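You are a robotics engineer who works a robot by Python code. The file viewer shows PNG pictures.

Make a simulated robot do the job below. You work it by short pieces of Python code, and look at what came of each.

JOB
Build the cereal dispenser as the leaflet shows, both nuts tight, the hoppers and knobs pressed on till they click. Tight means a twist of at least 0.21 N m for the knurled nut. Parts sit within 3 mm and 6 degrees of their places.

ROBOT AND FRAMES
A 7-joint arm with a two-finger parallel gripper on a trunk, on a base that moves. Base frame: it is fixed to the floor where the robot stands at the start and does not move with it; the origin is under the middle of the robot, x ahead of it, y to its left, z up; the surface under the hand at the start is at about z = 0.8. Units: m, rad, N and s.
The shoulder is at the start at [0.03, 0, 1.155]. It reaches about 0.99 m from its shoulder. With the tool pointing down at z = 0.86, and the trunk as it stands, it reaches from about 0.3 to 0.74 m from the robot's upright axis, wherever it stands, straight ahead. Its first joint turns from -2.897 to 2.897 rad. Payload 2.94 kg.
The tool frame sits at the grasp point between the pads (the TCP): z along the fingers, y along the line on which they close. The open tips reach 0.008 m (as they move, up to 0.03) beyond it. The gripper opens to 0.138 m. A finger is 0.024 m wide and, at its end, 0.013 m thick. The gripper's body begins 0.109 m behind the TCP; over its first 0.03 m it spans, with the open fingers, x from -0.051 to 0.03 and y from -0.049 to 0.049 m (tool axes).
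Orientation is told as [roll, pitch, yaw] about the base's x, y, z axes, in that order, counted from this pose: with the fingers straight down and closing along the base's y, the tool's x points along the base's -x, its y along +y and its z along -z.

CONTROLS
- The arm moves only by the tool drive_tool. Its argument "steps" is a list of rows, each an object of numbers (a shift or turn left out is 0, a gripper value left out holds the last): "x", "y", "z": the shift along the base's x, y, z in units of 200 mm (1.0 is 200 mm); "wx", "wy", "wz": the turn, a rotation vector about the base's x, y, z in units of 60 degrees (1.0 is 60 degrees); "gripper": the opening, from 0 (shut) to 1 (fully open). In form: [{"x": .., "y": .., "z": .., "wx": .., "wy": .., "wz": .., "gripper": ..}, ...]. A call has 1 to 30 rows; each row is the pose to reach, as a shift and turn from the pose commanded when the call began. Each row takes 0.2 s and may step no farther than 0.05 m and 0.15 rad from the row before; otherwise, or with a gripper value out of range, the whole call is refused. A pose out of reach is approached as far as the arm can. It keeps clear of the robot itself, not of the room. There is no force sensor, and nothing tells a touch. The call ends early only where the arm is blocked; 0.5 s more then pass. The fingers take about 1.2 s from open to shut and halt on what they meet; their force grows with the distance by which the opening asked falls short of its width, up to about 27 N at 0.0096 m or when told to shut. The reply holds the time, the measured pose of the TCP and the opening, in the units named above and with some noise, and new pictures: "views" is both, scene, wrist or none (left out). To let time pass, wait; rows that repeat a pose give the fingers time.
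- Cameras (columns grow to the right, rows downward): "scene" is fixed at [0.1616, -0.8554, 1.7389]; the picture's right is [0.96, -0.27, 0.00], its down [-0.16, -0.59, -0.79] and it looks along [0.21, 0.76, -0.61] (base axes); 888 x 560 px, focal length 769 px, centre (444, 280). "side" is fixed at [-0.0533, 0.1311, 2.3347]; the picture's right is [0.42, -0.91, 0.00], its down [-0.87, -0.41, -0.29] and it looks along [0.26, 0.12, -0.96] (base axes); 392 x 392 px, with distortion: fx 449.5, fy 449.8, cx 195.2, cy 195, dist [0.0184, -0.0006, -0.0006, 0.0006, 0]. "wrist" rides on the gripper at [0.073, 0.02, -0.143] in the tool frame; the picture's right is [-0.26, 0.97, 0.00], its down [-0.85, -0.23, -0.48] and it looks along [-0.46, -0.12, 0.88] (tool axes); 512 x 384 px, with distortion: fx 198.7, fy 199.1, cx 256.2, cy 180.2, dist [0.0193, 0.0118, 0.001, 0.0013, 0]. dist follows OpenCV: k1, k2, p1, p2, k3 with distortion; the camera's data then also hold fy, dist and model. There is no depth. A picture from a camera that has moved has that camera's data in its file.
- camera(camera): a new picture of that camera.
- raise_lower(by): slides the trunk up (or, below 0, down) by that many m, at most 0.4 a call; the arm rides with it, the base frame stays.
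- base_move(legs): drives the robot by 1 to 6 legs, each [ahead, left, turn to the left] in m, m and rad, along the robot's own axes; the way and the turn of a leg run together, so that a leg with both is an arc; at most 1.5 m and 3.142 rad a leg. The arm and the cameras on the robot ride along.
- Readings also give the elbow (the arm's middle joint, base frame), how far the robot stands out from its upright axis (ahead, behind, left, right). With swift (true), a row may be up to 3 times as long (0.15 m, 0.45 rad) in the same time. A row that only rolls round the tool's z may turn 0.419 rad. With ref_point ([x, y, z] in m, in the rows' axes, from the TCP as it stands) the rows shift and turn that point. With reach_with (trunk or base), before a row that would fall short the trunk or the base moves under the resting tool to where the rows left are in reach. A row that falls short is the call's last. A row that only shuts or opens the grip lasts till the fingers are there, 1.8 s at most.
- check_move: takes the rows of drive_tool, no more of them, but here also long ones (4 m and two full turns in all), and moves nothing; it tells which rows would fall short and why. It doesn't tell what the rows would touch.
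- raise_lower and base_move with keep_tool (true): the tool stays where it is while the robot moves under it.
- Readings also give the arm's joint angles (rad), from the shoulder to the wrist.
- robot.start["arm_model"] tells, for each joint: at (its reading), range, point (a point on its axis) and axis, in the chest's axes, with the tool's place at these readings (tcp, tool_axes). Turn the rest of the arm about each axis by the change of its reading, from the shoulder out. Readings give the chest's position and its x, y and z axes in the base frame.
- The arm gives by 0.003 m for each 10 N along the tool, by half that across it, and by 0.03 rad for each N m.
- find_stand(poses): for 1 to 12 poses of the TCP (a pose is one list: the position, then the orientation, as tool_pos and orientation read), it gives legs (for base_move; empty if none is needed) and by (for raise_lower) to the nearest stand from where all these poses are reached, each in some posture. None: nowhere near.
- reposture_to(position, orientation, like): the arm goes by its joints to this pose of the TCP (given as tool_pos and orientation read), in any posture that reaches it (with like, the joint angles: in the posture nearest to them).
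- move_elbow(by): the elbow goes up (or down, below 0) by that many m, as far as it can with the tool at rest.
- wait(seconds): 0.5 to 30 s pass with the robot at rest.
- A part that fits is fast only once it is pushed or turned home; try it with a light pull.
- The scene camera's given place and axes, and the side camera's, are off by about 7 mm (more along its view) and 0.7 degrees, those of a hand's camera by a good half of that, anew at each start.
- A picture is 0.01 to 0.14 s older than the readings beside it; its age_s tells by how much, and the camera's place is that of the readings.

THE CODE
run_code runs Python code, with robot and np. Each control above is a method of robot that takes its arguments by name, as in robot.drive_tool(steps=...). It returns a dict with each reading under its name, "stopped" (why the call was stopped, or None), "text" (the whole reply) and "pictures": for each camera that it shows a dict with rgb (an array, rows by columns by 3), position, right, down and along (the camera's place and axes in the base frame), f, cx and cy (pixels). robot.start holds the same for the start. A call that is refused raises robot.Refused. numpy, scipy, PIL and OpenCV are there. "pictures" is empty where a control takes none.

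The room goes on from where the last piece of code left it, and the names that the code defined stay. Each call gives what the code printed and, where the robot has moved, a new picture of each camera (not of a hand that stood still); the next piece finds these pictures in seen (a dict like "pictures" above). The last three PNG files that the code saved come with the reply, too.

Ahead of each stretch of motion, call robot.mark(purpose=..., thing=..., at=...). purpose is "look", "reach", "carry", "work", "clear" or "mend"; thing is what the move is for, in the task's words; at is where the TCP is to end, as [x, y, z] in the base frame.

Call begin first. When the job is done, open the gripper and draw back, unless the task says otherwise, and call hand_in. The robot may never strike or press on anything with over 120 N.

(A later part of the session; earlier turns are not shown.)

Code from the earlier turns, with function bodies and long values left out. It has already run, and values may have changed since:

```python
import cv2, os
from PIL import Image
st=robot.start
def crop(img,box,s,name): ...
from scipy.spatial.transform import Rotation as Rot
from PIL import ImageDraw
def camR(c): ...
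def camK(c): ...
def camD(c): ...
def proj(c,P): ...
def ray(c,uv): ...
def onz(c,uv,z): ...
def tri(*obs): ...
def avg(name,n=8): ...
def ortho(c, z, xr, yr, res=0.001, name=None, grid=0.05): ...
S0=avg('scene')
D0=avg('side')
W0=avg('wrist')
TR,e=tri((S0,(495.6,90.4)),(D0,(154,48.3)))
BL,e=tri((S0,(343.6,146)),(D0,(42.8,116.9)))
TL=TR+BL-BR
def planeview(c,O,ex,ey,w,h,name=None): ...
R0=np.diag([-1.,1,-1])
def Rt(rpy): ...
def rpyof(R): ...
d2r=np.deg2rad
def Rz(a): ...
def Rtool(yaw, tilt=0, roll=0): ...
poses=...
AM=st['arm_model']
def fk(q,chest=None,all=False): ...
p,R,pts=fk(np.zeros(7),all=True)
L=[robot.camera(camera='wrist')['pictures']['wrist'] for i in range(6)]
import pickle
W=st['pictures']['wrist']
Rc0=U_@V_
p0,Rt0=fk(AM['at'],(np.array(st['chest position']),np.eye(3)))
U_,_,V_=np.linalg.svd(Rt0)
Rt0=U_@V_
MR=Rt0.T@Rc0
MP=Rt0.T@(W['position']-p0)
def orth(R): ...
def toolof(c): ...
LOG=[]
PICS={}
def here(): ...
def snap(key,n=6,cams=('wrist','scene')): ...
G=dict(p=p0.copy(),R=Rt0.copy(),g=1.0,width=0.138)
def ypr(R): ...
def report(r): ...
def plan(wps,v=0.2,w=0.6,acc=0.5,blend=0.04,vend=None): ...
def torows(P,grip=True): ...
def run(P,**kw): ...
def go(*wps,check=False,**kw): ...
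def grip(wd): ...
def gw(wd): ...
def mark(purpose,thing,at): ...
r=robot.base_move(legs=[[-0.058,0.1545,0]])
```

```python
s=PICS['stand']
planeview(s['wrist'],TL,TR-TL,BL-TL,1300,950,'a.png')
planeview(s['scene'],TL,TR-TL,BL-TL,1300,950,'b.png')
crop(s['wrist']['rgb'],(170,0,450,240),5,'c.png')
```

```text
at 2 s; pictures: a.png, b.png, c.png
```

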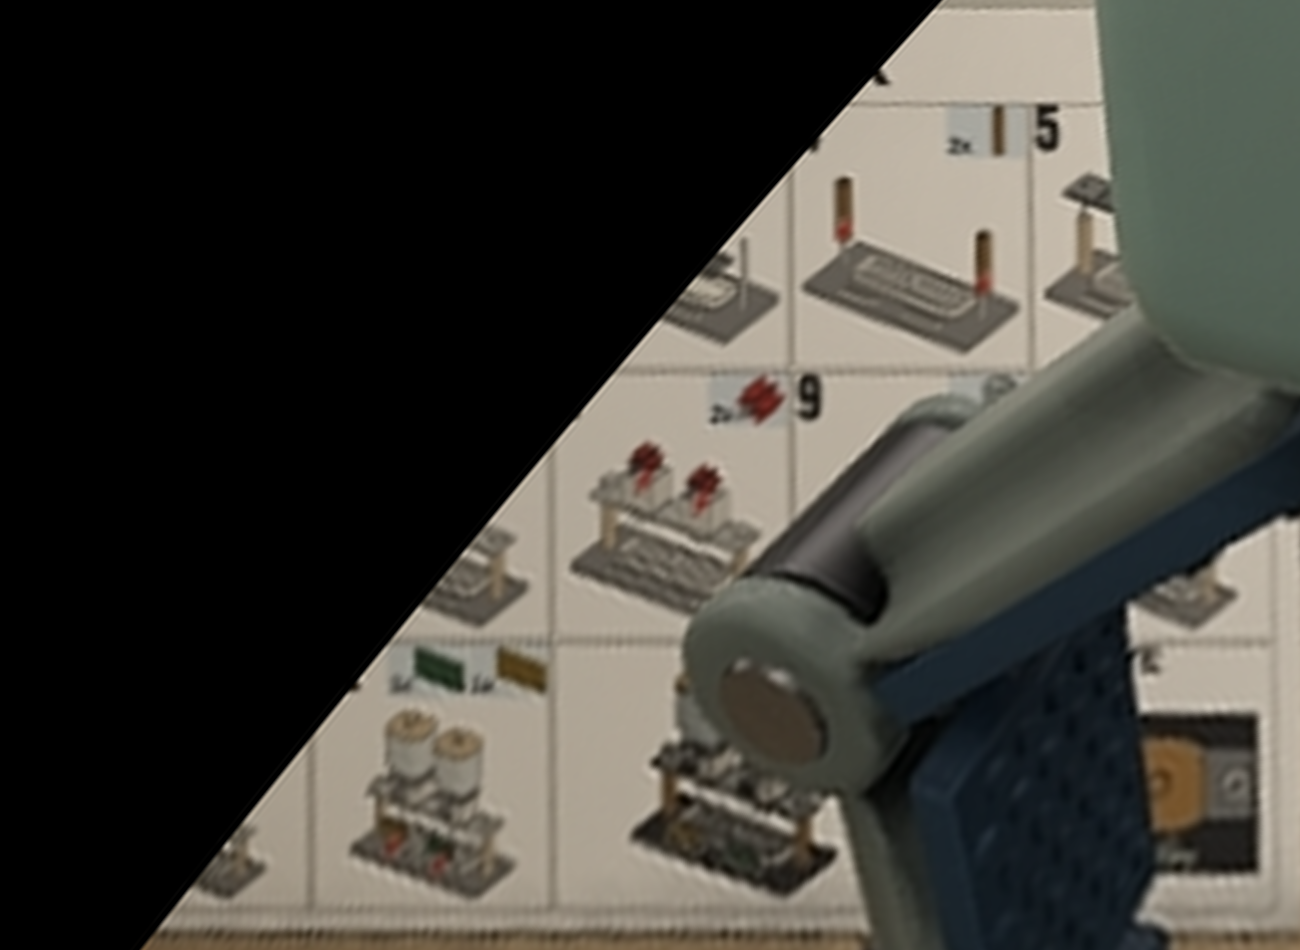

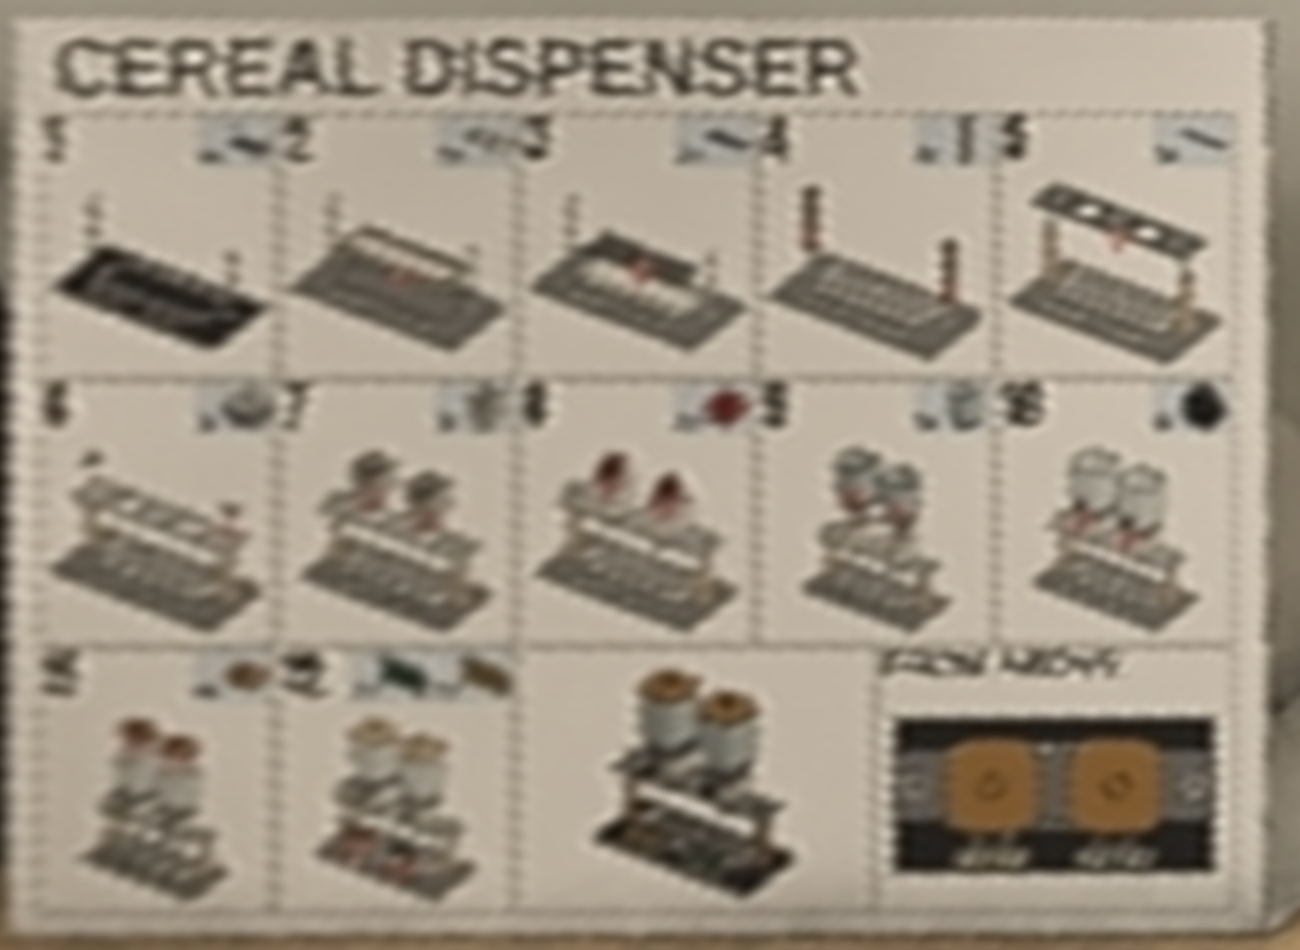

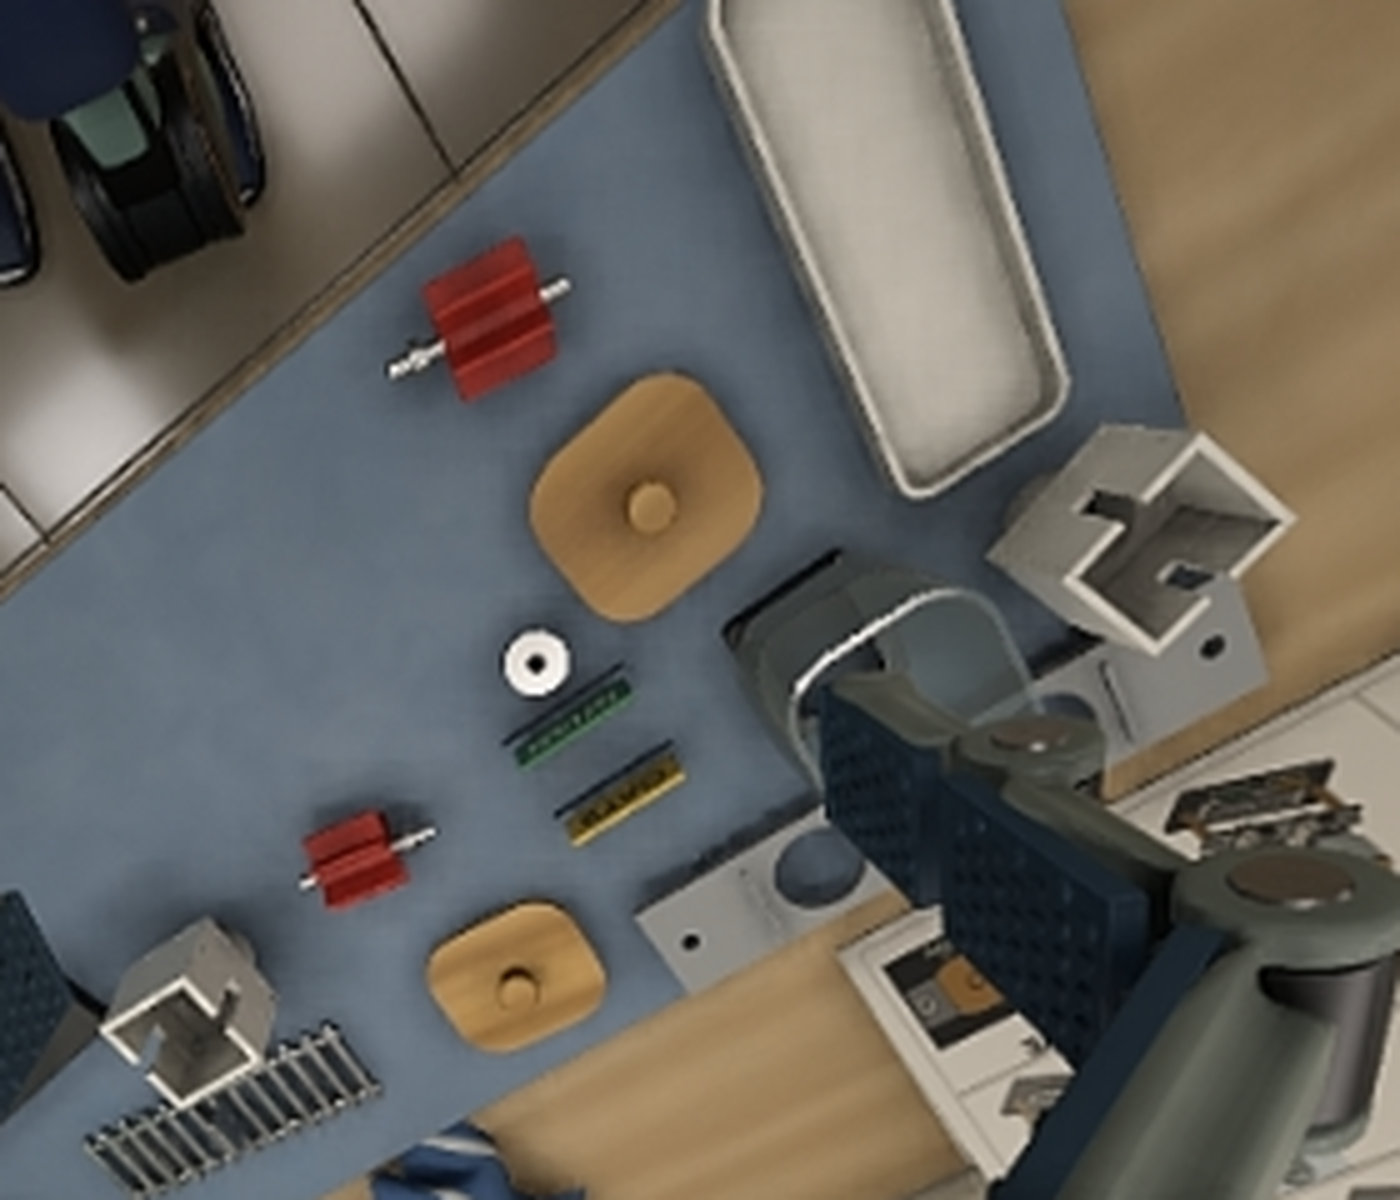

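```python
def zoom(c,box,s,name=None,pts=None,gain=1.0,gamma=1.0,tick=10):
    x0,y0,x1,y1=[int(round(b)) for b in box]
    im=c['rgb'] if isinstance(c,dict) else c
    M=np.array([[1/s,0,x0],[0,1/s,y0]])
    out=cv2.warpAffine(im,M,(int((x1-x0)*s),int((y1-y0)*s)),flags=cv2.INTER_CUBIC|cv2.WARP_INVERSE_MAP)
    out=(np.clip((out/255.*gain),0,1)**gamma*255).astype(np.uint8)
    I=Image.fromarray(out);d=ImageDraw.Draw(I)
    if tick:
        for x in range(int(np.ceil(x0/tick))*tick,x1,tick): d.line([(x-x0)*s,0,(x-x0)*s,5],fill=(255,255,0)); d.text(((x-x0)*s+2,5),str(x),fill=(255,255,0))
        for y in range(int(np.ceil(y0/tick))*tick,y1,tick): d.line([0,(y-y0)*s,5,(y-y0)*s],fill=(255,255,0)); d.text((7,(y-y0)*s-5),str(y),fill=(255,255,0))
    for uv,col in (pts or []):
        for u,v in np.reshape(uv,(-1,2)):
            X,Y=(u-x0)*s,(v-y0)*s
            if -5<X<I.width+5 and -5<Y<I.height+5: d.ellipse([X-1,Y-1,X+1,Y+1],fill=col)
    if name:I.save(name)
    return I
def tile(ims,name,cols=None):
    cols=cols or len(ims);w=max(i.width for i in ims);h=max(i.height for i in ims);rows=-(-len(ims)//cols)
    T=Image.new('RGB',(w*cols,h*rows))
    for k,i in enumerate(ims):T.paste(i,((k%cols)*w,(k//cols)*h))
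    T.save(name)
S1=PICS['stand']['scene']
SA=dict(S1);SA['rgb']=avg('scene',16)['rgb']
zoom(SA,(390,280,670,500),5,'a.png',gamma=0.7)
zoom(SA,(225,155,475,315),5.5,'b.png',gamma=0.8)
```

```text
at 2 s; pictures: a.png, b.png
```

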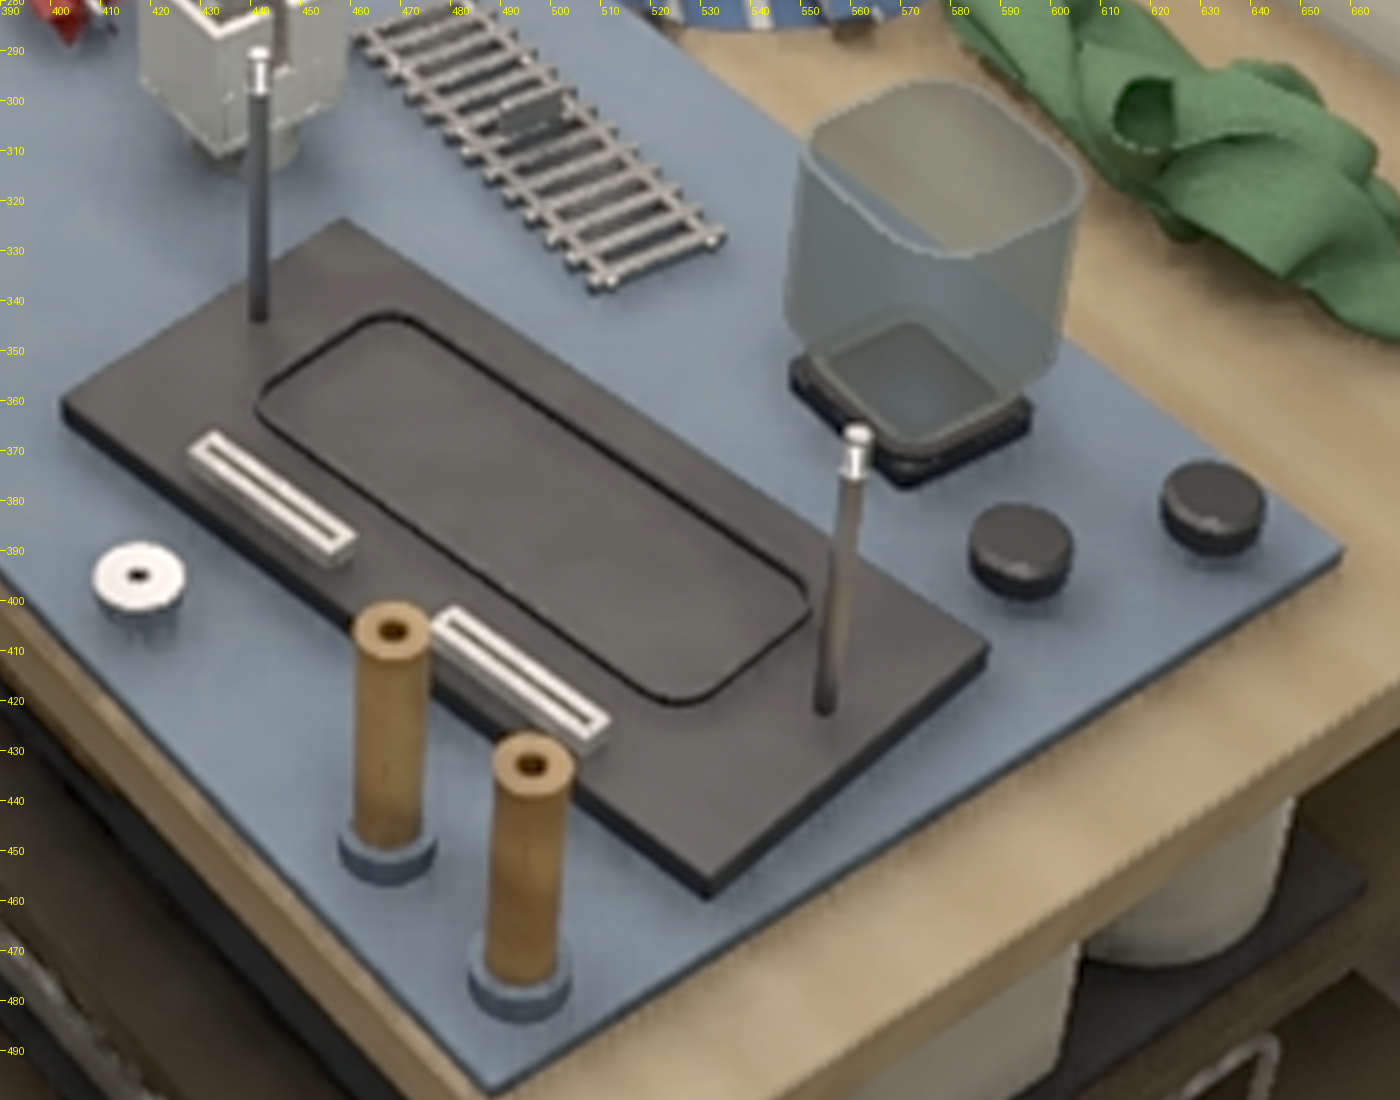

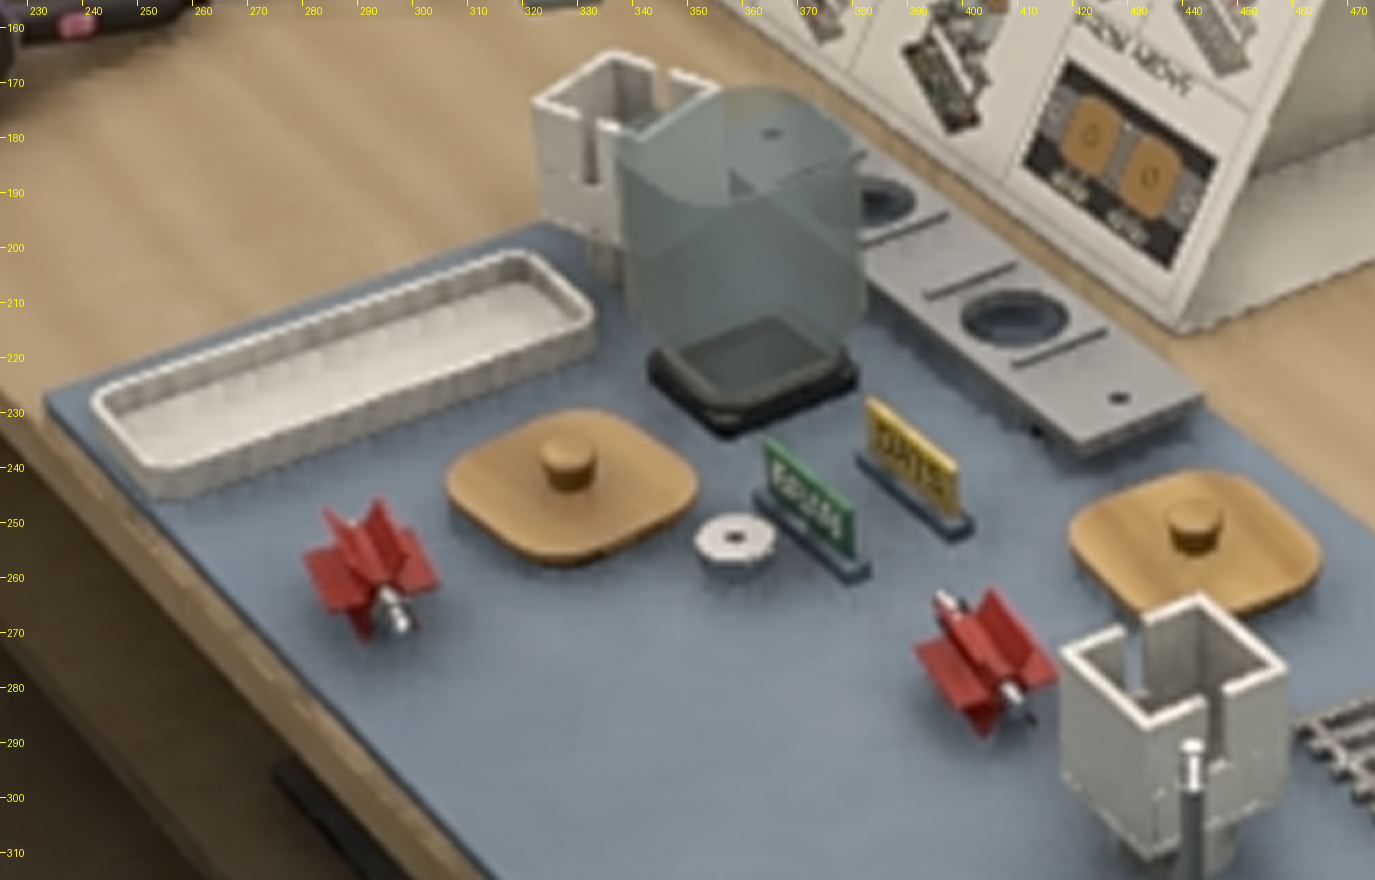

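```python
W1=PICS['stand']['wrist'];D1=PICS['stand']['side']
zoom(W0,(70,0,430,260),3.8,'a.png',gamma=0.75,tick=20)
zoom(W1,(30,0,440,270),3.4,'b.png',gamma=0.75,tick=20)
zoom(D1,(70,110,350,255),5,'c.png',gamma=0.8)
```

```text
at 2 s; pictures: a.png, b.png, c.png
```

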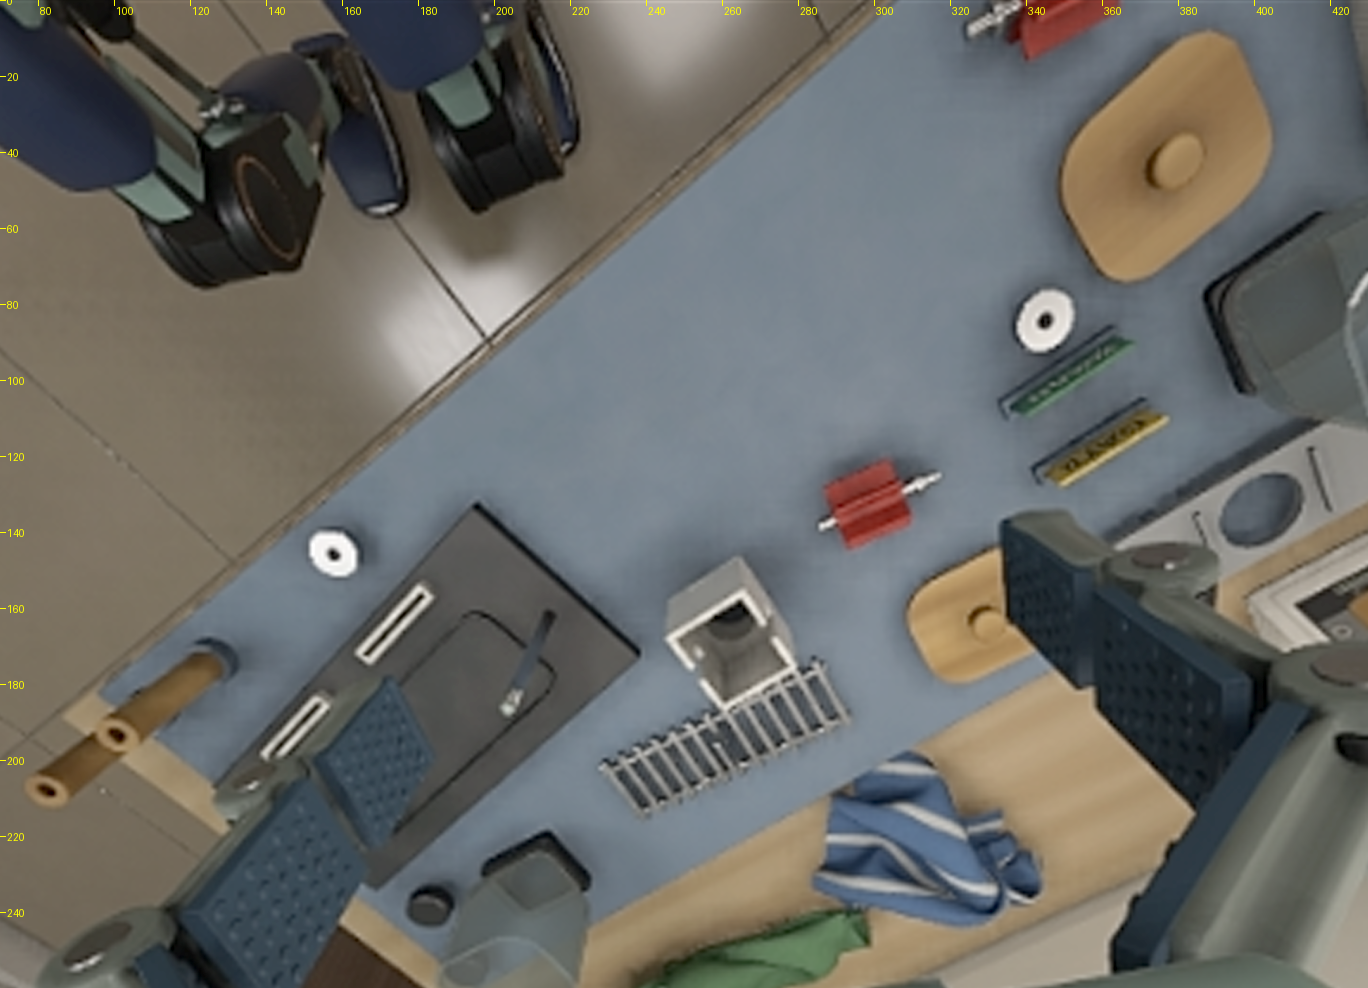

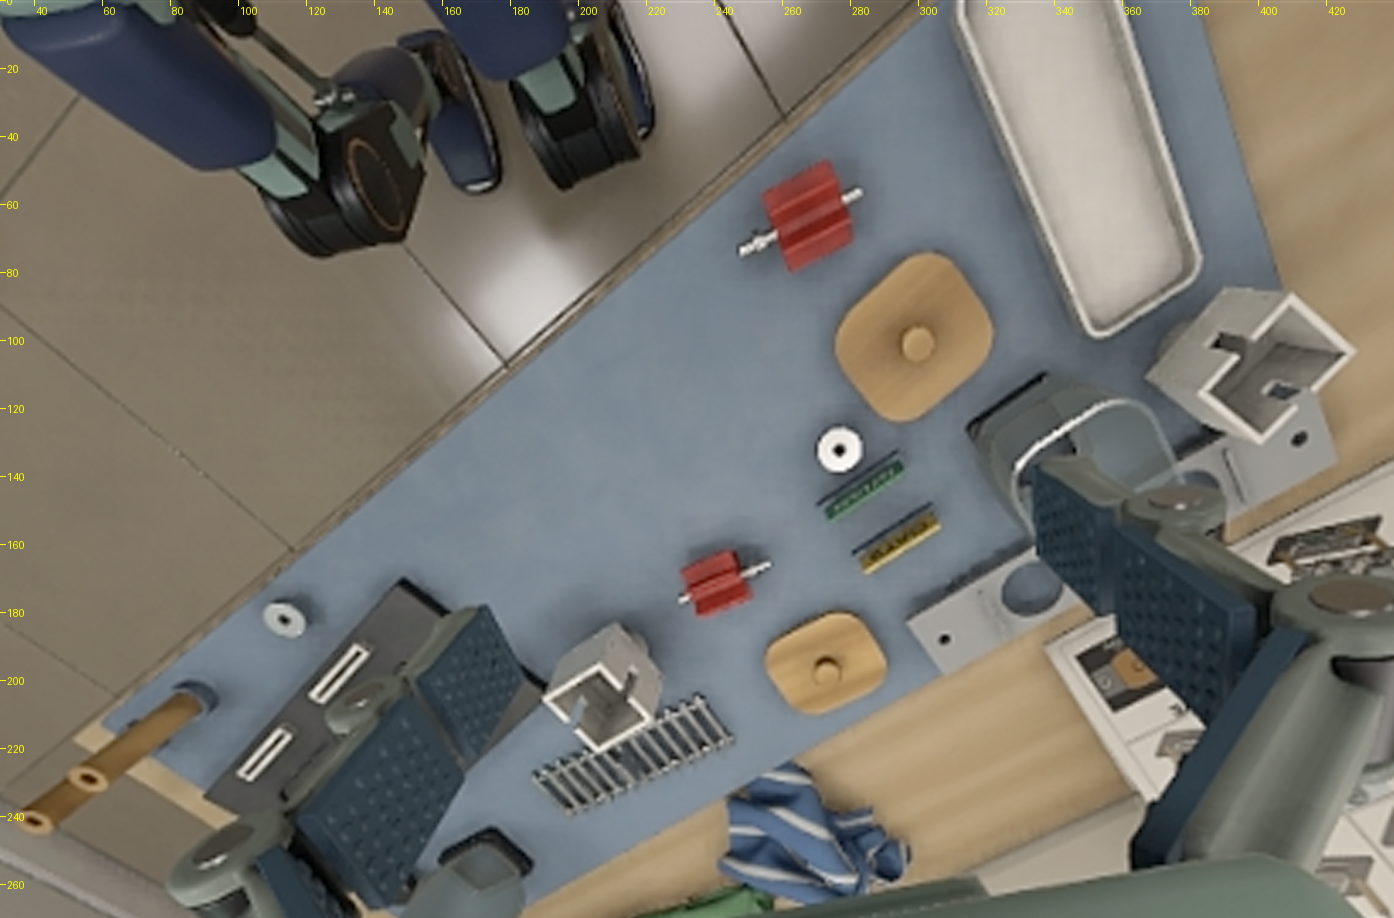

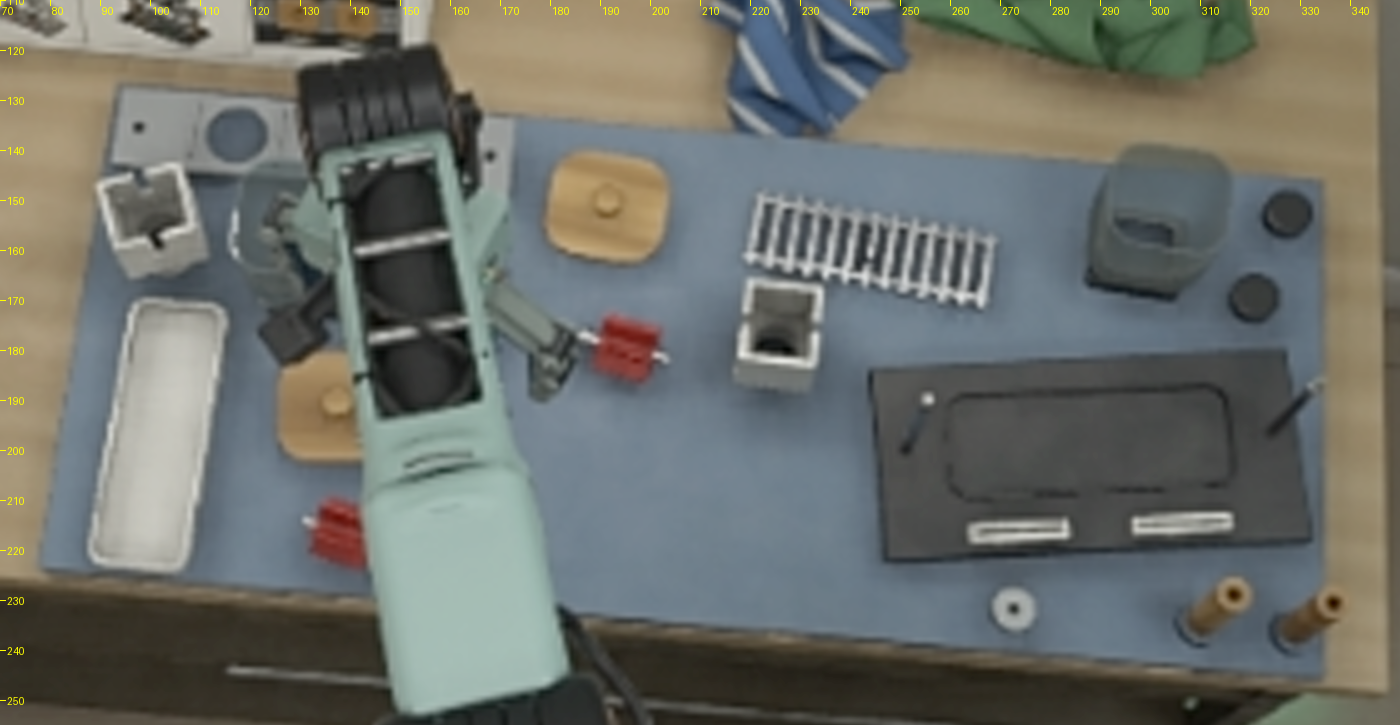

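```python
import scipy.sparse as sp, scipy.sparse.linalg as spl
from scipy.ndimage import map_coordinates, gaussian_filter
class Track(dict):
    log=None
    def __getitem__(s,k):
        if s.log is not None: s.log.add(k)
        return dict.__getitem__(s,k)
PAR=Track();PRI={}
def setp(k,v,sig=None,mean=None):
    dict.__setitem__(PAR,k,float(v)); PRI[k]=(float(v if mean is None else mean),sig)
def pv(pre,names): return np.array([PAR[pre+n] for n in names])
def rod(v):
    return cv2.Rodrigues(np.asarray(v,float))[0]
X3=['x','y','z'];A3=['a','b','c']
for cm,sp_,sa in [('scene',0.009,0.009),('side',0.009,0.009),('mount',0.004,0.005)]:
    for n in X3:setp(cm+'.'+n,0,sp_)
    for n in A3:setp(cm+'.'+n,0,sa)
for cm in ['scene','side','mount']:
    setp(cm+'.f',0,0.001);setp(cm+'.cx',0,0.4);setp(cm+'.cy',0,0.4)
VIEW={}
def addview(key,c,kind,tool=None,width=None,sp_=0.0008,sa=0.0015):
    VIEW[key]=dict(c=c,kind=kind,tool=tool,width=width)
    if kind=='wrist':
        for n in X3:setp(key+'.'+n,0,sp_)
        for n in A3:setp(key+'.'+n,0,sa)
def vtool(key):
    p,R=VIEW[key]['tool'];return p+pv(key+'.',X3),rod(pv(key+'.',A3))@R
def mount(): return MP+pv('mount.',X3),MR@rod(pv('mount.',A3))
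def camat(p,R):
    c=dict(W0);mp,mR=mount();Rc=R@mR;c['position']=p+R@mp;c['right'],c['down'],c['along']=Rc.T
    s=1+PAR['mount.f'];c['f']=W0['f']*s;c['fy']=W0['fy']*s;c['cx']=W0['cx']+PAR['mount.cx'];c['cy']=W0['cy']+PAR['mount.cy'];return c
def vcam(key):
    V=VIEW[key];c0=V['c']
    if V['kind']=='wrist':
        c=camat(*vtool(key));c['rgb']=c0['rgb'];return c
    k=V['kind'];c=dict(c0);Rc=orth(camR(c0).T)@rod(pv(k+'.',A3));c['position']=c0['position']+pv(k+'.',X3);c['right'],c['down'],c['along']=Rc.T
    s=1+PAR[k+'.f'];c['f']=c0['f']*s;c['fy']=c0.get('fy',c0['f'])*s;c['cx']=c0['cx']+PAR[k+'.cx'];c['cy']=c0['cy']+PAR[k+'.cy'];return c
BLK={}   # name -> fn returning whitened residuals
COV={}
def solve(free=None,blocks=None,it=6,verbose=False,hub=1.5):
    names=list(BLK) if blocks is None else blocks
    deps={}
    for b in names:
        PAR.log=set();BLK[b]();deps[b]=PAR.log;PAR.log=None
    ks=sorted({k for b in names for k in deps[b] if PRI[k][1]!=0 and (free is None or free(k))});ix={k:i for i,k in enumerate(ks)}
    names=[b for b in names if any(k in ix for k in deps[b])]
    for _ in range(it):
        H=np.zeros((len(ks),len(ks)));g=np.zeros(len(ks));tot=[]
        for b in names:
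            r=BLK[b]();kk=[k for k in deps[b] if k in ix];J=np.zeros((len(r),len(kk)))
            for j,k in enumerate(kk):
                v=dict.__getitem__(PAR,k);PAR[k]=v+1e-6;J[:,j]=(BLK[b]()-r)/1e-6;PAR[k]=v
            w=1/(1+(r/hub)**2);I=[ix[k] for k in kk]
            H[np.ix_(I,I)]+=J.T@(J*w[:,None]);g[I]+=J.T@(w*r);tot.append(r)
        for k in ks:
            m,s=PRI[k];s=s or 10.;H[ix[k],ix[k]]+=1/s**2;g[ix[k]]+=(PAR[k]-m)/s**2
        d=-np.linalg.solve(H,g)
        for k in ks:PAR[k]=PAR[k]+d[ix[k]]
        if np.abs(d).max()<2e-6:break
    C=np.linalg.inv(H)
    for k in ks:COV[k]=np.sqrt(C[ix[k],ix[k]])
    tot=np.concatenate(tot)
    if verbose:print('n',len(tot),'med|r|',np.median(np.abs(tot)).round(2),'free',len(ks))
def show(pre,scale=1):
    print(pre,' '.join('%s=%.4f(%.4f)'%(k[len(pre):],PAR[k],COV.get(k,0)) for k in PAR if k.startswith(pre)))
addview('w0',W0,'wrist',(p0,Rt0));addview('w1',W1,'wrist',(np.array([0.2882,0.4102,1.1205]),Rt0));addview('s0',SA,'scene');addview('d0',D1,'side')
def Z(x0,y0,s,d): return {k:(x0+v[0]/s,y0+v[1]/s) for k,v in d.items()}
OB={'s0':{**Z(390,280,5,dict(nut1=(138,575),sl1=(392,630),sl2=(531,765),pFL=(62,404),pBL=(343,217),pBR=(990,645),pFR=(708,880),rodL=(259,52),rodR=(857,432),slL=(273,494),slR=(520.5,672.8),mFR=(491,1088),mBR=(1343,548),k1=(1021,541),k2=(1213,497))),
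 **Z(225,155,5.5,dict(nut2=(735,537),lid2=(569,457),lid1=(1194,518),brR=(1119,398),brL=(772,133),mFL=(45,398),h1FL=(1060,651),h1BL=(1200,594),h1BR=(1288,665),h1FR=(1147,728),h2FL=(532,100),h2BL=(612,50)))},
'w0':Z(70,0,3.8,dict(nut1=(333,554),nut2=(1045,320),sl1=(117,735),sl2=(46,790),pFL=(476,506),pBL=(638,655),rodL=(510,708),slL=(395,624),slR=(295,727),lid2=(1178,160),lid1=(987,623),k1=(431,907),mFR=(97,693),h1FR=(667,636),h1FL=(742,590),h1BL=(796,666),h1BR=(724,708))),
'w1':Z(30,0,3.4,dict(nut1=(284,620),nut2=(839,450),sl1=(88,778),sl2=(37,821),pFL=(402,582),slL=(339,673),slR=(265,755),lid2=(918,344),lid1=(827,672),brR=(945,639),brL=(1299,439),mFR=(101,722),h1FR=(543,697),h1FL=(600,662),h1BL=(651,718),h1BR=(598,751),h2FL=(1291,292),h2BL=(1357,351))),
'd0':Z(70,110,5,dict(nut1=(1013,608),sl1=(1234,594),sl2=(1333,603),pFL=(885,560),pBL=(872,370),pBR=(1284,350),pFR=(1311,541),rodL=(928,399),rodR=(1320,383),slL=(1019,531),slR=(1182,523),lid2=(337,402),lid1=(607,201),brL=(139,127),brR=(490,156),k1=(1254,297),k2=(1288,213),mFL=(41,570),mFR=(1324,676),mBR=(1323,181)))}
def addpt(v,n,uv,sig=0.4):
    BLK['pt:%s:%s'%(v,n)]=lambda v=v,n=n,uv=np.array(uv):(proj(vcam(v),pv('P'+n+'.',X3))-uv)/sig
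for n in OB['s0']:
    p,e=tri(*[(vcam(v),OB[v][n]) for v in OB if n in OB[v]])
    for a,b in zip(X3,p):setp('P'+n+'.'+a,b)
    for v in OB:
        if n in OB[v]:addpt(v,n,OB[v][n])
solve(hub=100,verbose=True);solve(verbose=True)
for n in OB['s0']:print(n,pv('P'+n+'.',X3),round(COV['P'+n+'.z'],4))
for k in['scene.','side.','mount.']:show(k)
```

```text
n 164 med|r| 0.26 free 120
n 164 med|r| 0.25 free 120
nut1 [0.3599 0.0177 0.8186] 0.0049
sl1 [ 0.4084 -0.1019  0.9002] 0.0047
sl2 [ 0.4311 -0.162   0.8998] 0.0048
pFL [0.3563 0.1113 0.8111] 0.0049
pBL [0.4769 0.1756 0.8151] 0.0051
pBR [ 0.6176 -0.0839  0.8143] 0.0055
pFR [ 0.4949 -0.1502  0.8154] 0.0054
rodL [0.4333 0.1313 0.9348] 0.0046
rodR [ 0.5542 -0.0959  0.9364] 0.0049
slL [0.4106 0.0357 0.8245] 0.0049
slR [ 0.4641 -0.0636  0.8256] 0.005
mFR [ 0.4118 -0.1946  0.802 ] 0.0052
mBR [ 0.7567 -0.065   0.8016] 0.0059
k1 [ 0.6436 -0.0489  0.8201] 0.0053
k2 [ 0.7136 -0.0484  0.8213] 0.0056
nut2 [0.343  0.445  0.8168] 0.0052
lid2 [0.2902 0.5048 0.8237] 0.0053
lid1 [0.5084 0.3987 0.8247] 0.0052
brR [0.5046 0.492  0.8203] 0.0054
brL [0.4141 0.7327 0.8201] 0.0061
mFL [0.0983 0.6402 0.7993] 0.006
h1FL [0.4226 0.2574 0.8821] 0.0047
h1BL [0.4758 0.2754 0.8823] 0.0048
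h1BR [0.493  0.2287 0.8822] 0.0048
h1FR [0.4393 0.2096 0.8815] 0.0047
h2FL [0.3075 0.6792 0.8812] 0.0059
h2BL [0.3467 0.7155 0.8794] 0.006
scene. x=-0.0008(0.0053) y=0.0054(0.0066) z=-0.0058(0.0059) a=0.0034(0.0042) b=0.0004(0.0037) c=0.0021(0.0044) f=0.0001(0.0010) cx=-0.0030(0.3993) cy=-0.0008(0.3995)
side. x=0.0062(0.0063) y=-0.0006(0.0066) z=0.0005(0.0059) a=-0.0030(0.0046) b=0.0048(0.0043) c=-0.0072(0.0036) f=0.0000(0.0010) cx=-0.0052(0.3976) cy=0.0085(0.3984)
mount. x=0.0010(0.0036) y=-0.0010(0.0037) z=-0.0010(0.0037) a=-0.0009(0.0041) b=0.0015(0.0037) c=0.0005(0.0034) f=-0.0000(0.0010) cx=-0.0267(0.3914) cy=-0.0375(0.3899)
at 2 s; pictures: none, as the robot has not moved
```

```python
from scipy.spatial import ConvexHull
from scipy.ndimage import gaussian_filter1d
def cv_(P,T,O,pol=0,tag='',face=0,sig=0.3,line=False):
    n=len(P);return dict(P=np.array(P,float),T=np.broadcast_to(T,(n,3)).astype(float),O=np.broadcast_to(O,(n,3)).astype(float),pol=pol,tag=tag,face=face,sig=sig,line=line)
def seg(p,q,O,n=8,m=0.12,**k):
    p=np.array(p,float);q=np.array(q,float);t=np.linspace(m,1-m,n)[:,None];return cv_(p+t*(q-p),(q-p)/(np.linalg.norm(q-p)+1e-12),O,**k)
def circ(r,z,n=24,c=(0,0),a0=0,a1=360,**k):
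    a=d2r(a0+(a1-a0)*(np.arange(n)+.5)/n);O=np.c_[np.cos(a),np.sin(a),0*a]
    return cv_(O*r+[c[0],c[1],z],np.c_[-np.sin(a),np.cos(a),0*a],O,**k)
def cat(L,**k):
    return cv_(np.vstack([l['P'] for l in L]),np.vstack([l['T'] for l in L]),np.vstack([l['O'] for l in L]),**k)
def rrect(a,b,r,z,na=8,nb=8,nc=3,c=(0,0),m=0.08,**k):
    x,y=c;L=[seg((x+a,y-b+r,z),(x+a,y+b-r,z),(1,0,0),nb,m),seg((x-a,y-b+r,z),(x-a,y+b-r,z),(-1,0,0),nb,m),seg((x-a+r,y+b,z),(x+a-r,y+b,z),(0,1,0),na,m),seg((x-a+r,y-b,z),(x+a-r,y-b,z),(0,-1,0),na,m)]
    if nc:
        for i,(sx,sy) in enumerate([(1,1),(-1,1),(-1,-1),(1,-1)]):L.append(circ(r,z,nc,(x+sx*(a-r),y+sy*(b-r)),90*i,90*i+90))
    return cat(L,**k)
def sil(r,z0,z1,cam,c=(0,0),n=8,**k):
    d=cam[:2]-np.array(c);D=np.linalg.norm(d);a=np.arctan2(d[1],d[0]);b=np.arccos(min(r/D,0.999));L=[]
    for s in(1,-1):
        O=np.array([np.cos(a+s*b),np.sin(a+s*b),0]);L.append(seg(O*r+[c[0],c[1],z0],O*r+[c[0],c[1],z1],O,n,0.05))
    return cat(L,**k)
def box(x0,x1,y0,y1,z0,z1): return np.array([[x,y,z] for x in(x0,x1) for y in(y0,y1) for z in(z0,z1)])
def cyl(r,z0,z1,c=(0,0)):
    a=np.linspace(0,2*np.pi,13)[:-1];return np.array([[c[0]+r*np.cos(t),c[1]+r*np.sin(t),z] for t in a for z in(z0,z1)])
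SHAPE={};OCC={};OBJ={}
def addobj(name,shape,p,yaw,held=False,tilt=0,zsig=None,R=None,zref=None):
    OBJ[name]=dict(shape=shape,held=held,R=np.eye(3) if R is None else R,zref=zref)
    setp(name+'.x',p[0],0.02);setp(name+'.y',p[1],0.02);setp(name+'.z',p[2],0.02 if zsig is None else zsig);setp(name+'.c',d2r(yaw),0.3);setp(name+'.a',0,tilt);setp(name+'.b',0,tilt)
def opose(name,view=None,tool=None):
    o=OBJ[name];p=pv(name+'.',X3)
    if o['zref']:p=p+[0,0,o['zref']()]
    R=o['R']@rod([PAR[name+'.a'],PAR[name+'.b'],0])@rod([0,0,PAR[name+'.c']])
    if o['held']:
        if tool is None and view is None: return p,R
        tp,tR=tool if tool is not None else vtool(VIEW[view].get('tk',view));p=tp+tR@p;R=tR@R
    return p,R
def ext(w):
    s=np.sin(d2r(-3.2))+w/0.2;return 0.008+0.1*(np.sqrt(1-s*s)-np.cos(d2r(39.3)))
def fingers(w):
    e=ext(w);h=w/2;L=[]
    for s in(1,-1):
        L.append(box(-.0135,.0135,s*(h-.0005),s*(h+.015),e-.035,e+.001));L.append(box(-.018,.018,s*(h-.0005),s*(h+.033),e-.075,e-.033))
        L.append(np.vstack([box(-.02,.02,s*(h-.003),s*(h+.033),e-.075,e-.06),box(-.02,.02,0,s*.06,-.115,-.11)]))
    return L
BODY=np.zeros((384,512),np.uint8);cv2.fillPoly(BODY,[np.array([(-5,384),(62,310),(148,286),(318,254),(408,247),(425,258),(517,384)])],1)
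def hit(hull,c,P):
    E=ConvexHull(hull).equations;a=E[:,:3]@c+E[:,3];b=(P-c)@E[:,:3].T
    with np.errstate(divide='ignore',invalid='ignore'):t=-a/b
    t0=np.where(b<0,t,-np.inf).max(1);t1=np.where(b>0,t,np.inf).min(1)
    return (np.maximum(t0,0)<np.minimum(t1,1-0.0015/np.linalg.norm(P-c,axis=1)))
def curves(name,view,c):
    p,R=opose(name,view);return SHAPE[OBJ[name]['shape']](R.T@(c['position']-p)),p,R
def visible(view,name,c,P):
    uv=proj(c,P);h,w=c['rgb'].shape[:2];ok=(uv[:,0]>3)&(uv[:,0]<w-4)&(uv[:,1]>3)&(uv[:,1]<h-4);V=VIEW[view]
    if V['kind']=='wrist':
        ok&=BODY[np.clip(uv[:,1],0,383).astype(int),np.clip(uv[:,0],0,511).astype(int)]==0
    tk=V.get('tk',view if V['kind']=='wrist' else None)
    if tk:
        tp,tR=vtool(tk);F=fingers(VIEW[tk]['width'] or 0.138)
        if V['kind']!='wrist':F=F+[box(-.06,.1,-.06,.06,-.33,-.105)]
        for f in F: ok&=~hit(f@tR.T+tp,c['position'],P)
    for o in V.get('objs',[]):
        if OBJ[o]['shape'] in OCC:
            p,R=opose(o,view)
            for hh in OCC[OBJ[o]['shape']](o==name): ok&=~hit(hh@R.T+p,c['position'],P)
    for b in V.get('excl',[]): ok&=~((uv[:,0]>b[0])&(uv[:,0]<b[2])&(uv[:,1]>b[1])&(uv[:,1]<b[3]))
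    return ok
MEAS={}
def measure(view,name,rad=2.0,thr=5,tags=None,skip=()):
    c=vcam(view);C,p,R=curves(name,view,c);img=c['rgb'].astype(float);idx=[];UV=[];NN=[];SG=[];off=0;ss=np.arange(-rad-2.5,rad+2.51,0.25)
    for cu in C:
        n=len(cu['P']);P=cu['P']@R.T+p;T=cu['T']@R.T;O=cu['O']@R.T;off+=n
        if (tags and cu['tag'] not in tags) or cu['tag'] in skip or cu['tag'] in VIEW[view].get('skip',()):continue
        ok=visible(view,name,c,P);vd=c['position']-P;vd/=np.linalg.norm(vd,axis=1,keepdims=True)
        if cu['face']:ok&=cu['face']*(O*vd).sum(1)>0.03
        if not ok.any():continue
        uv=proj(c,P);t=proj(c,P+T*1e-4)-uv;t/=np.linalg.norm(t,axis=1,keepdims=True)+1e-12;nn=np.c_[t[:,1],-t[:,0]];nn*=np.where(((proj(c,P+O*1e-4)-uv)*nn).sum(1)<0,-1,1)[:,None]
        pts=uv[:,None,None]+ss[None,:,None,None]*nn[:,None,None]+np.array([-.7,0,.7])[None,None,:,None]*t[:,None,None]
        pr=np.stack([map_coordinates(VIEW[view].setdefault('sp%d'%k,__import__('scipy.ndimage').ndimage.spline_filter(img[...,k])) if 'sp%d'%k not in VIEW[view] else VIEW[view]['sp%d'%k],[pts[...,1],pts[...,0]],order=3,prefilter=False,mode='nearest').mean(2) for k in range(3)],-1)
        if cu['line']: s=-cu['pol']*gaussian_filter1d(pr.mean(2),3,axis=1,order=2)*16
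        else:
            g=gaussian_filter1d(pr,1.5,axis=1,order=1)*4
            s=np.sqrt((g**2).mean(2)) if cu['pol']==0 else -cu['pol']*g.mean(2)
        for i in np.where(ok)[0]:
            f=s[i];m=np.where((f[1:-1]>f[:-2])&(f[1:-1]>=f[2:])&(f[1:-1]>thr)&(np.abs(ss[1:-1])<=rad))[0]+1
            if not len(m):continue
            j=m[np.argmax(f[m]*np.exp(-0.5*(ss[m]/(0.6*rad))**2))];d=ss[j]+0.25*0.5*(f[j-1]-f[j+1])/(f[j-1]-2*f[j]+f[j+1])
            idx.append(off-n+i);UV.append(uv[i]+d*nn[i]);NN.append(nn[i]);SG.append(cu['sig']*np.sqrt(1+(10/f[j])**2))
    key='e:%s:%s'%(view,name);BLK.pop(key,None);MEAS.pop(key,None)
    if len(idx)<3:return 0
    idx=np.array(idx);UV=np.array(UV);NN=np.array(NN);SG=np.array(SG);MEAS[key]=(idx,UV,NN,SG)
    def f():
        c=vcam(view);C,p,R=curves(name,view,c);P=np.vstack([cu['P'] for cu in C])[idx]@R.T+p
        return ((proj(c,P)-UV)*NN).sum(1)/SG
    BLK[key]=f;return len(idx)
def fit(pairs,free=None,rads=(4,2.5,1.5),blocks='all',**k):
    for rad in rads:
        for v,o in pairs:measure(v,o,rad,**k)
        solve(free,None if blocks=='all' else ['e:%s:%s'%p for p in pairs if 'e:%s:%s'%p in BLK],it=4,hub=1.5 if rad<2 else 3)
    print(' '.join('%s/%s:%d,%.2f'%(v,o,len(MEAS['e:%s:%s'%(v,o)][0]),np.median(np.abs(BLK['e:%s:%s'%(v,o)]()*MEAS['e:%s:%s'%(v,o)][3]))) for v,o in pairs if 'e:%s:%s'%(v,o) in BLK))
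def pre(*P): return lambda k:k.startswith(P)
def draw(view,names,name=None,size=700,pad=8,gamma=0.8,meas=True,bx=None,gain=1.0,model=True):
    c=vcam(view);pts=[];al=[]
    for o in names:
        C,p,R=curves(o,view,c)
        for cu in C:
            P=cu['P']@R.T+p;uv=proj(c,P);ok=visible(view,o,c,P);al.append(uv[ok])
            if cu['face']:ok&=cu['face']*((cu['O']@R.T)*(c['position']-P)).sum(1)>0
            if model:pts.append((uv[ok],(255,0,255)))
        if model and meas and 'e:%s:%s'%(view,o) in MEAS:pts.append((MEAS['e:%s:%s'%(view,o)][1],(0,255,0)))
    if bx is None:
        al=np.vstack(al)
        if not len(al): return Image.new('RGB',(10,10))
        bx=np.r_[al.min(0)-pad,al.max(0)+pad]
    s=size/max(bx[2]-bx[0],bx[3]-bx[1])
    return zoom(c,bx,s,name,pts,gamma=gamma,gain=gain,tick=20)
def shp(pre_,**k):
    for a,b in k.items(): setp(pre_+'.'+a,*(b if isinstance(b,tuple) else (b,0.003)))
def S_(pre_,s): return [PAR[pre_+'.'+a] for a in s.split()]
setp('Z.mat',0.802,0.005);zm=lambda:PAR['Z.mat']
# mat
shp('MAT',a=(0.184,0.01),b=(0.446,0.01))
def sh_mat(cam):
    a,b=S_('MAT','a b');return [rrect(a,b,0,0,20,50,0,m=0.02,face=-1,tag='top',sig=0.5)]
SHAPE['mat']=sh_mat;addobj('mat','mat',(0.4275,0.2876,0),20.5,zsig=0,zref=zm)
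# tray
shp('TRAY',a=0.1,b=0.035,r=0.012,h=0.014,t=(0.003,0.001))
def sh_tray(cam):
    a,b,r,h,t=S_('TRAY','a b r h t')
    return [rrect(a,b,r,h,16,5,3,pol=1,tag='top'),rrect(a-t,b-t,r-t,h,16,5,3,pol=-1,tag='in'),rrect(a,b,r,0,16,5,3,face=1,tag='bot',sig=0.6)]
SHAPE['tray']=sh_tray;OCC['tray']=lambda self:[] if self else [box(-.1,.1,-.035,.035,0,.014)]
addobj('tray0','tray',(0.215,0.615,0),20,zsig=0,zref=zm)
# plate
shp('PL',a=0.069,b=0.148,h=0.012,rx=0.0,ry=0.13,rh=0.121,rr=(0.004,0.001),sx=-0.0565,sy=0.0565,sa=0.006,sb=0.036,sh=0.01,st=(0.004,0.001),gx=0.0,ga=0.038,gb=0.103,gr=0.015,gh=(0.002,0.001))
def sh_plate(cam):
    a,b,h,rx,ry,rh,rr,sx,sy,sa,sb,sh,st_,gx,ga,gb,gr,gh=S_('PL','a b h rx ry rh rr sx sy sa sb sh st gx ga gb gr gh')
    L=[rrect(a,b,0,h,10,20,0,face=-1,pol=-1,tag='top'),rrect(a,b,0,h,10,20,0,face=1,pol=1,tag='topn',sig=0.5),rrect(a,b,0,0,10,20,0,face=1,pol=-1,tag='bot',sig=0.5)]
    for s in(1,-1):
        L+=[rrect(sa,sb,0,h+sh,2,8,0,(sx,s*sy),m=0.25,pol=1,tag='slot'),rrect(sa-st_,sb-st_,0,h+sh,1,8,0,(sx,s*sy),m=0.25,pol=-1,tag='slotin',sig=0.5),sil(rr,h+0.005,h+rh-0.022,cam,(rx,s*ry),10,tag='rod')]
    L.append(rrect(ga,gb,gr,h+gh,5,14,3,(gx,0),pol=-1,line=True,tag='ridge',sig=0.4))
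    return L
SHAPE['plate']=sh_plate;OCC['plate']=lambda self:[]
addobj('plate','plate',(0.4867,0.0132,0),28,zsig=0,zref=zm)
tile([draw(v,['tray0'],size=450) for v in['s0','w1','d0']]+[draw(v,['plate'],size=450) for v in['s0','w0','d0']],'a.png',3)
```

```text
at 2 s; pictures: a.png
```

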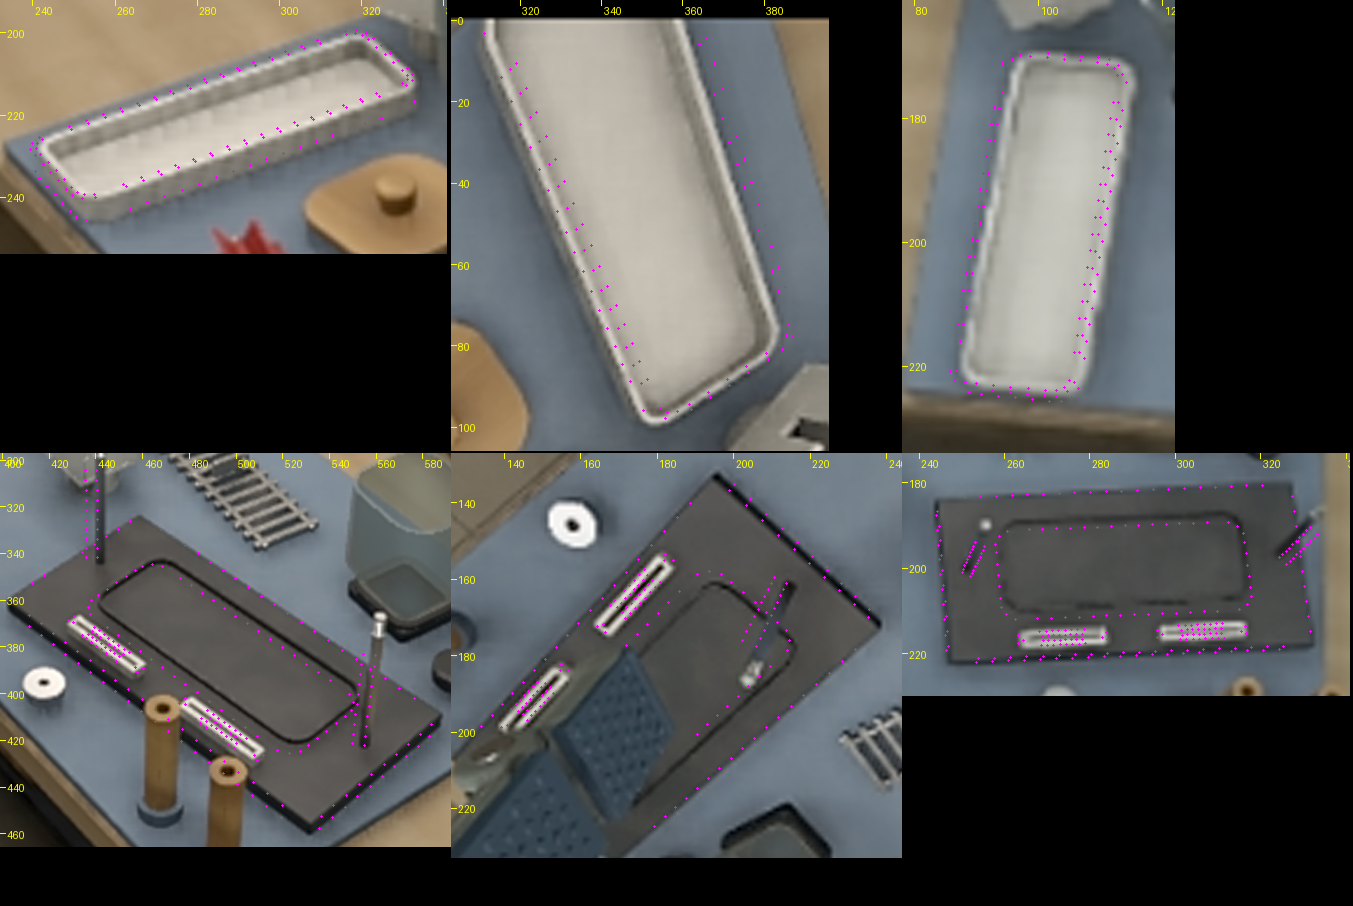

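```python
shp('PL',rx=0.007,gx=0.007,gb=0.1,ga=0.037,sx=-0.055)
setp('tray0.y',0.608,0.02);setp('tray0.x',0.217,0.02)
VIEW['s0']['excl']=[(458,398,477,458),(484,424,504,480)]
prs=[(v,o) for v in ['s0','w0','w1','d0'] for o in['plate','tray0']]
fit(prs,free=pre('plate.','tray0.'),rads=(3,2.5))
fit(prs,rads=(2.5,2,1.5))
for k in['Z.','plate.','PL.','tray0.','TRAY.','mount.']:show(k)
tile([draw(v,['tray0'],size=450) for v in['s0','w1','d0']]+[draw(v,['plate'],size=450) for v in['s0','w0','d0']],'a.png',3)
```

```text
s0/plate:238,0.42 s0/tray0:133,0.65 w0/plate:146,0.59 w0/tray0:37,0.19 w1/plate:50,0.79 w1/tray0:95,0.31 d0/plate:245,0.39 d0/tray0:130,0.53
s0/plate:237,0.09 s0/tray0:132,0.23 w0/plate:146,0.09 w0/tray0:38,0.12 w1/plate:49,0.07 w1/tray0:98,0.15 d0/plate:237,0.17 d0/tray0:129,0.30
Z. mat=0.8034(0.0034)
plate. x=0.4883(0.0038) y=0.0147(0.0036) z=0.0000(0.0000) c=0.4965(0.0034) a=0.0000(0.0000) b=0.0000(0.0000)
PL. a=0.0701(0.0003) b=0.1482(0.0006) h=0.0119(0.0004) rx=0.0080(0.0002) ry=0.1287(0.0005) rh=0.1210(0.0030) rr=0.0037(0.0001) sx=-0.0563(0.0003) sy=0.0563(0.0003) sa=0.0063(0.0001) sb=0.0343(0.0002) sh=0.0097(0.0003) st=0.0044(0.0001) gx=0.0079(0.0002) ga=0.0367(0.0002) gb=0.1003(0.0005) gr=0.0155(0.0009) gh=0.0016(0.0003)
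tray0. x=0.2187(0.0039) y=0.6110(0.0040) z=0.0000(0.0000) c=0.3400(0.0036) a=0.0000(0.0000) b=0.0000(0.0000)
TRAY. a=0.0979(0.0004) b=0.0347(0.0002) r=0.0132(0.0004) h=0.0142(0.0003) t=0.0037(0.0001)
mount. x=0.0005(0.0034) y=-0.0006(0.0034) z=-0.0009(0.0029) a=-0.0011(0.0027) b=0.0053(0.0024) c=0.0010(0.0031) f=0.0001(0.0010) cx=0.0294(0.3617) cy=-0.1310(0.3470)
at 2 s; pictures: a.png
```

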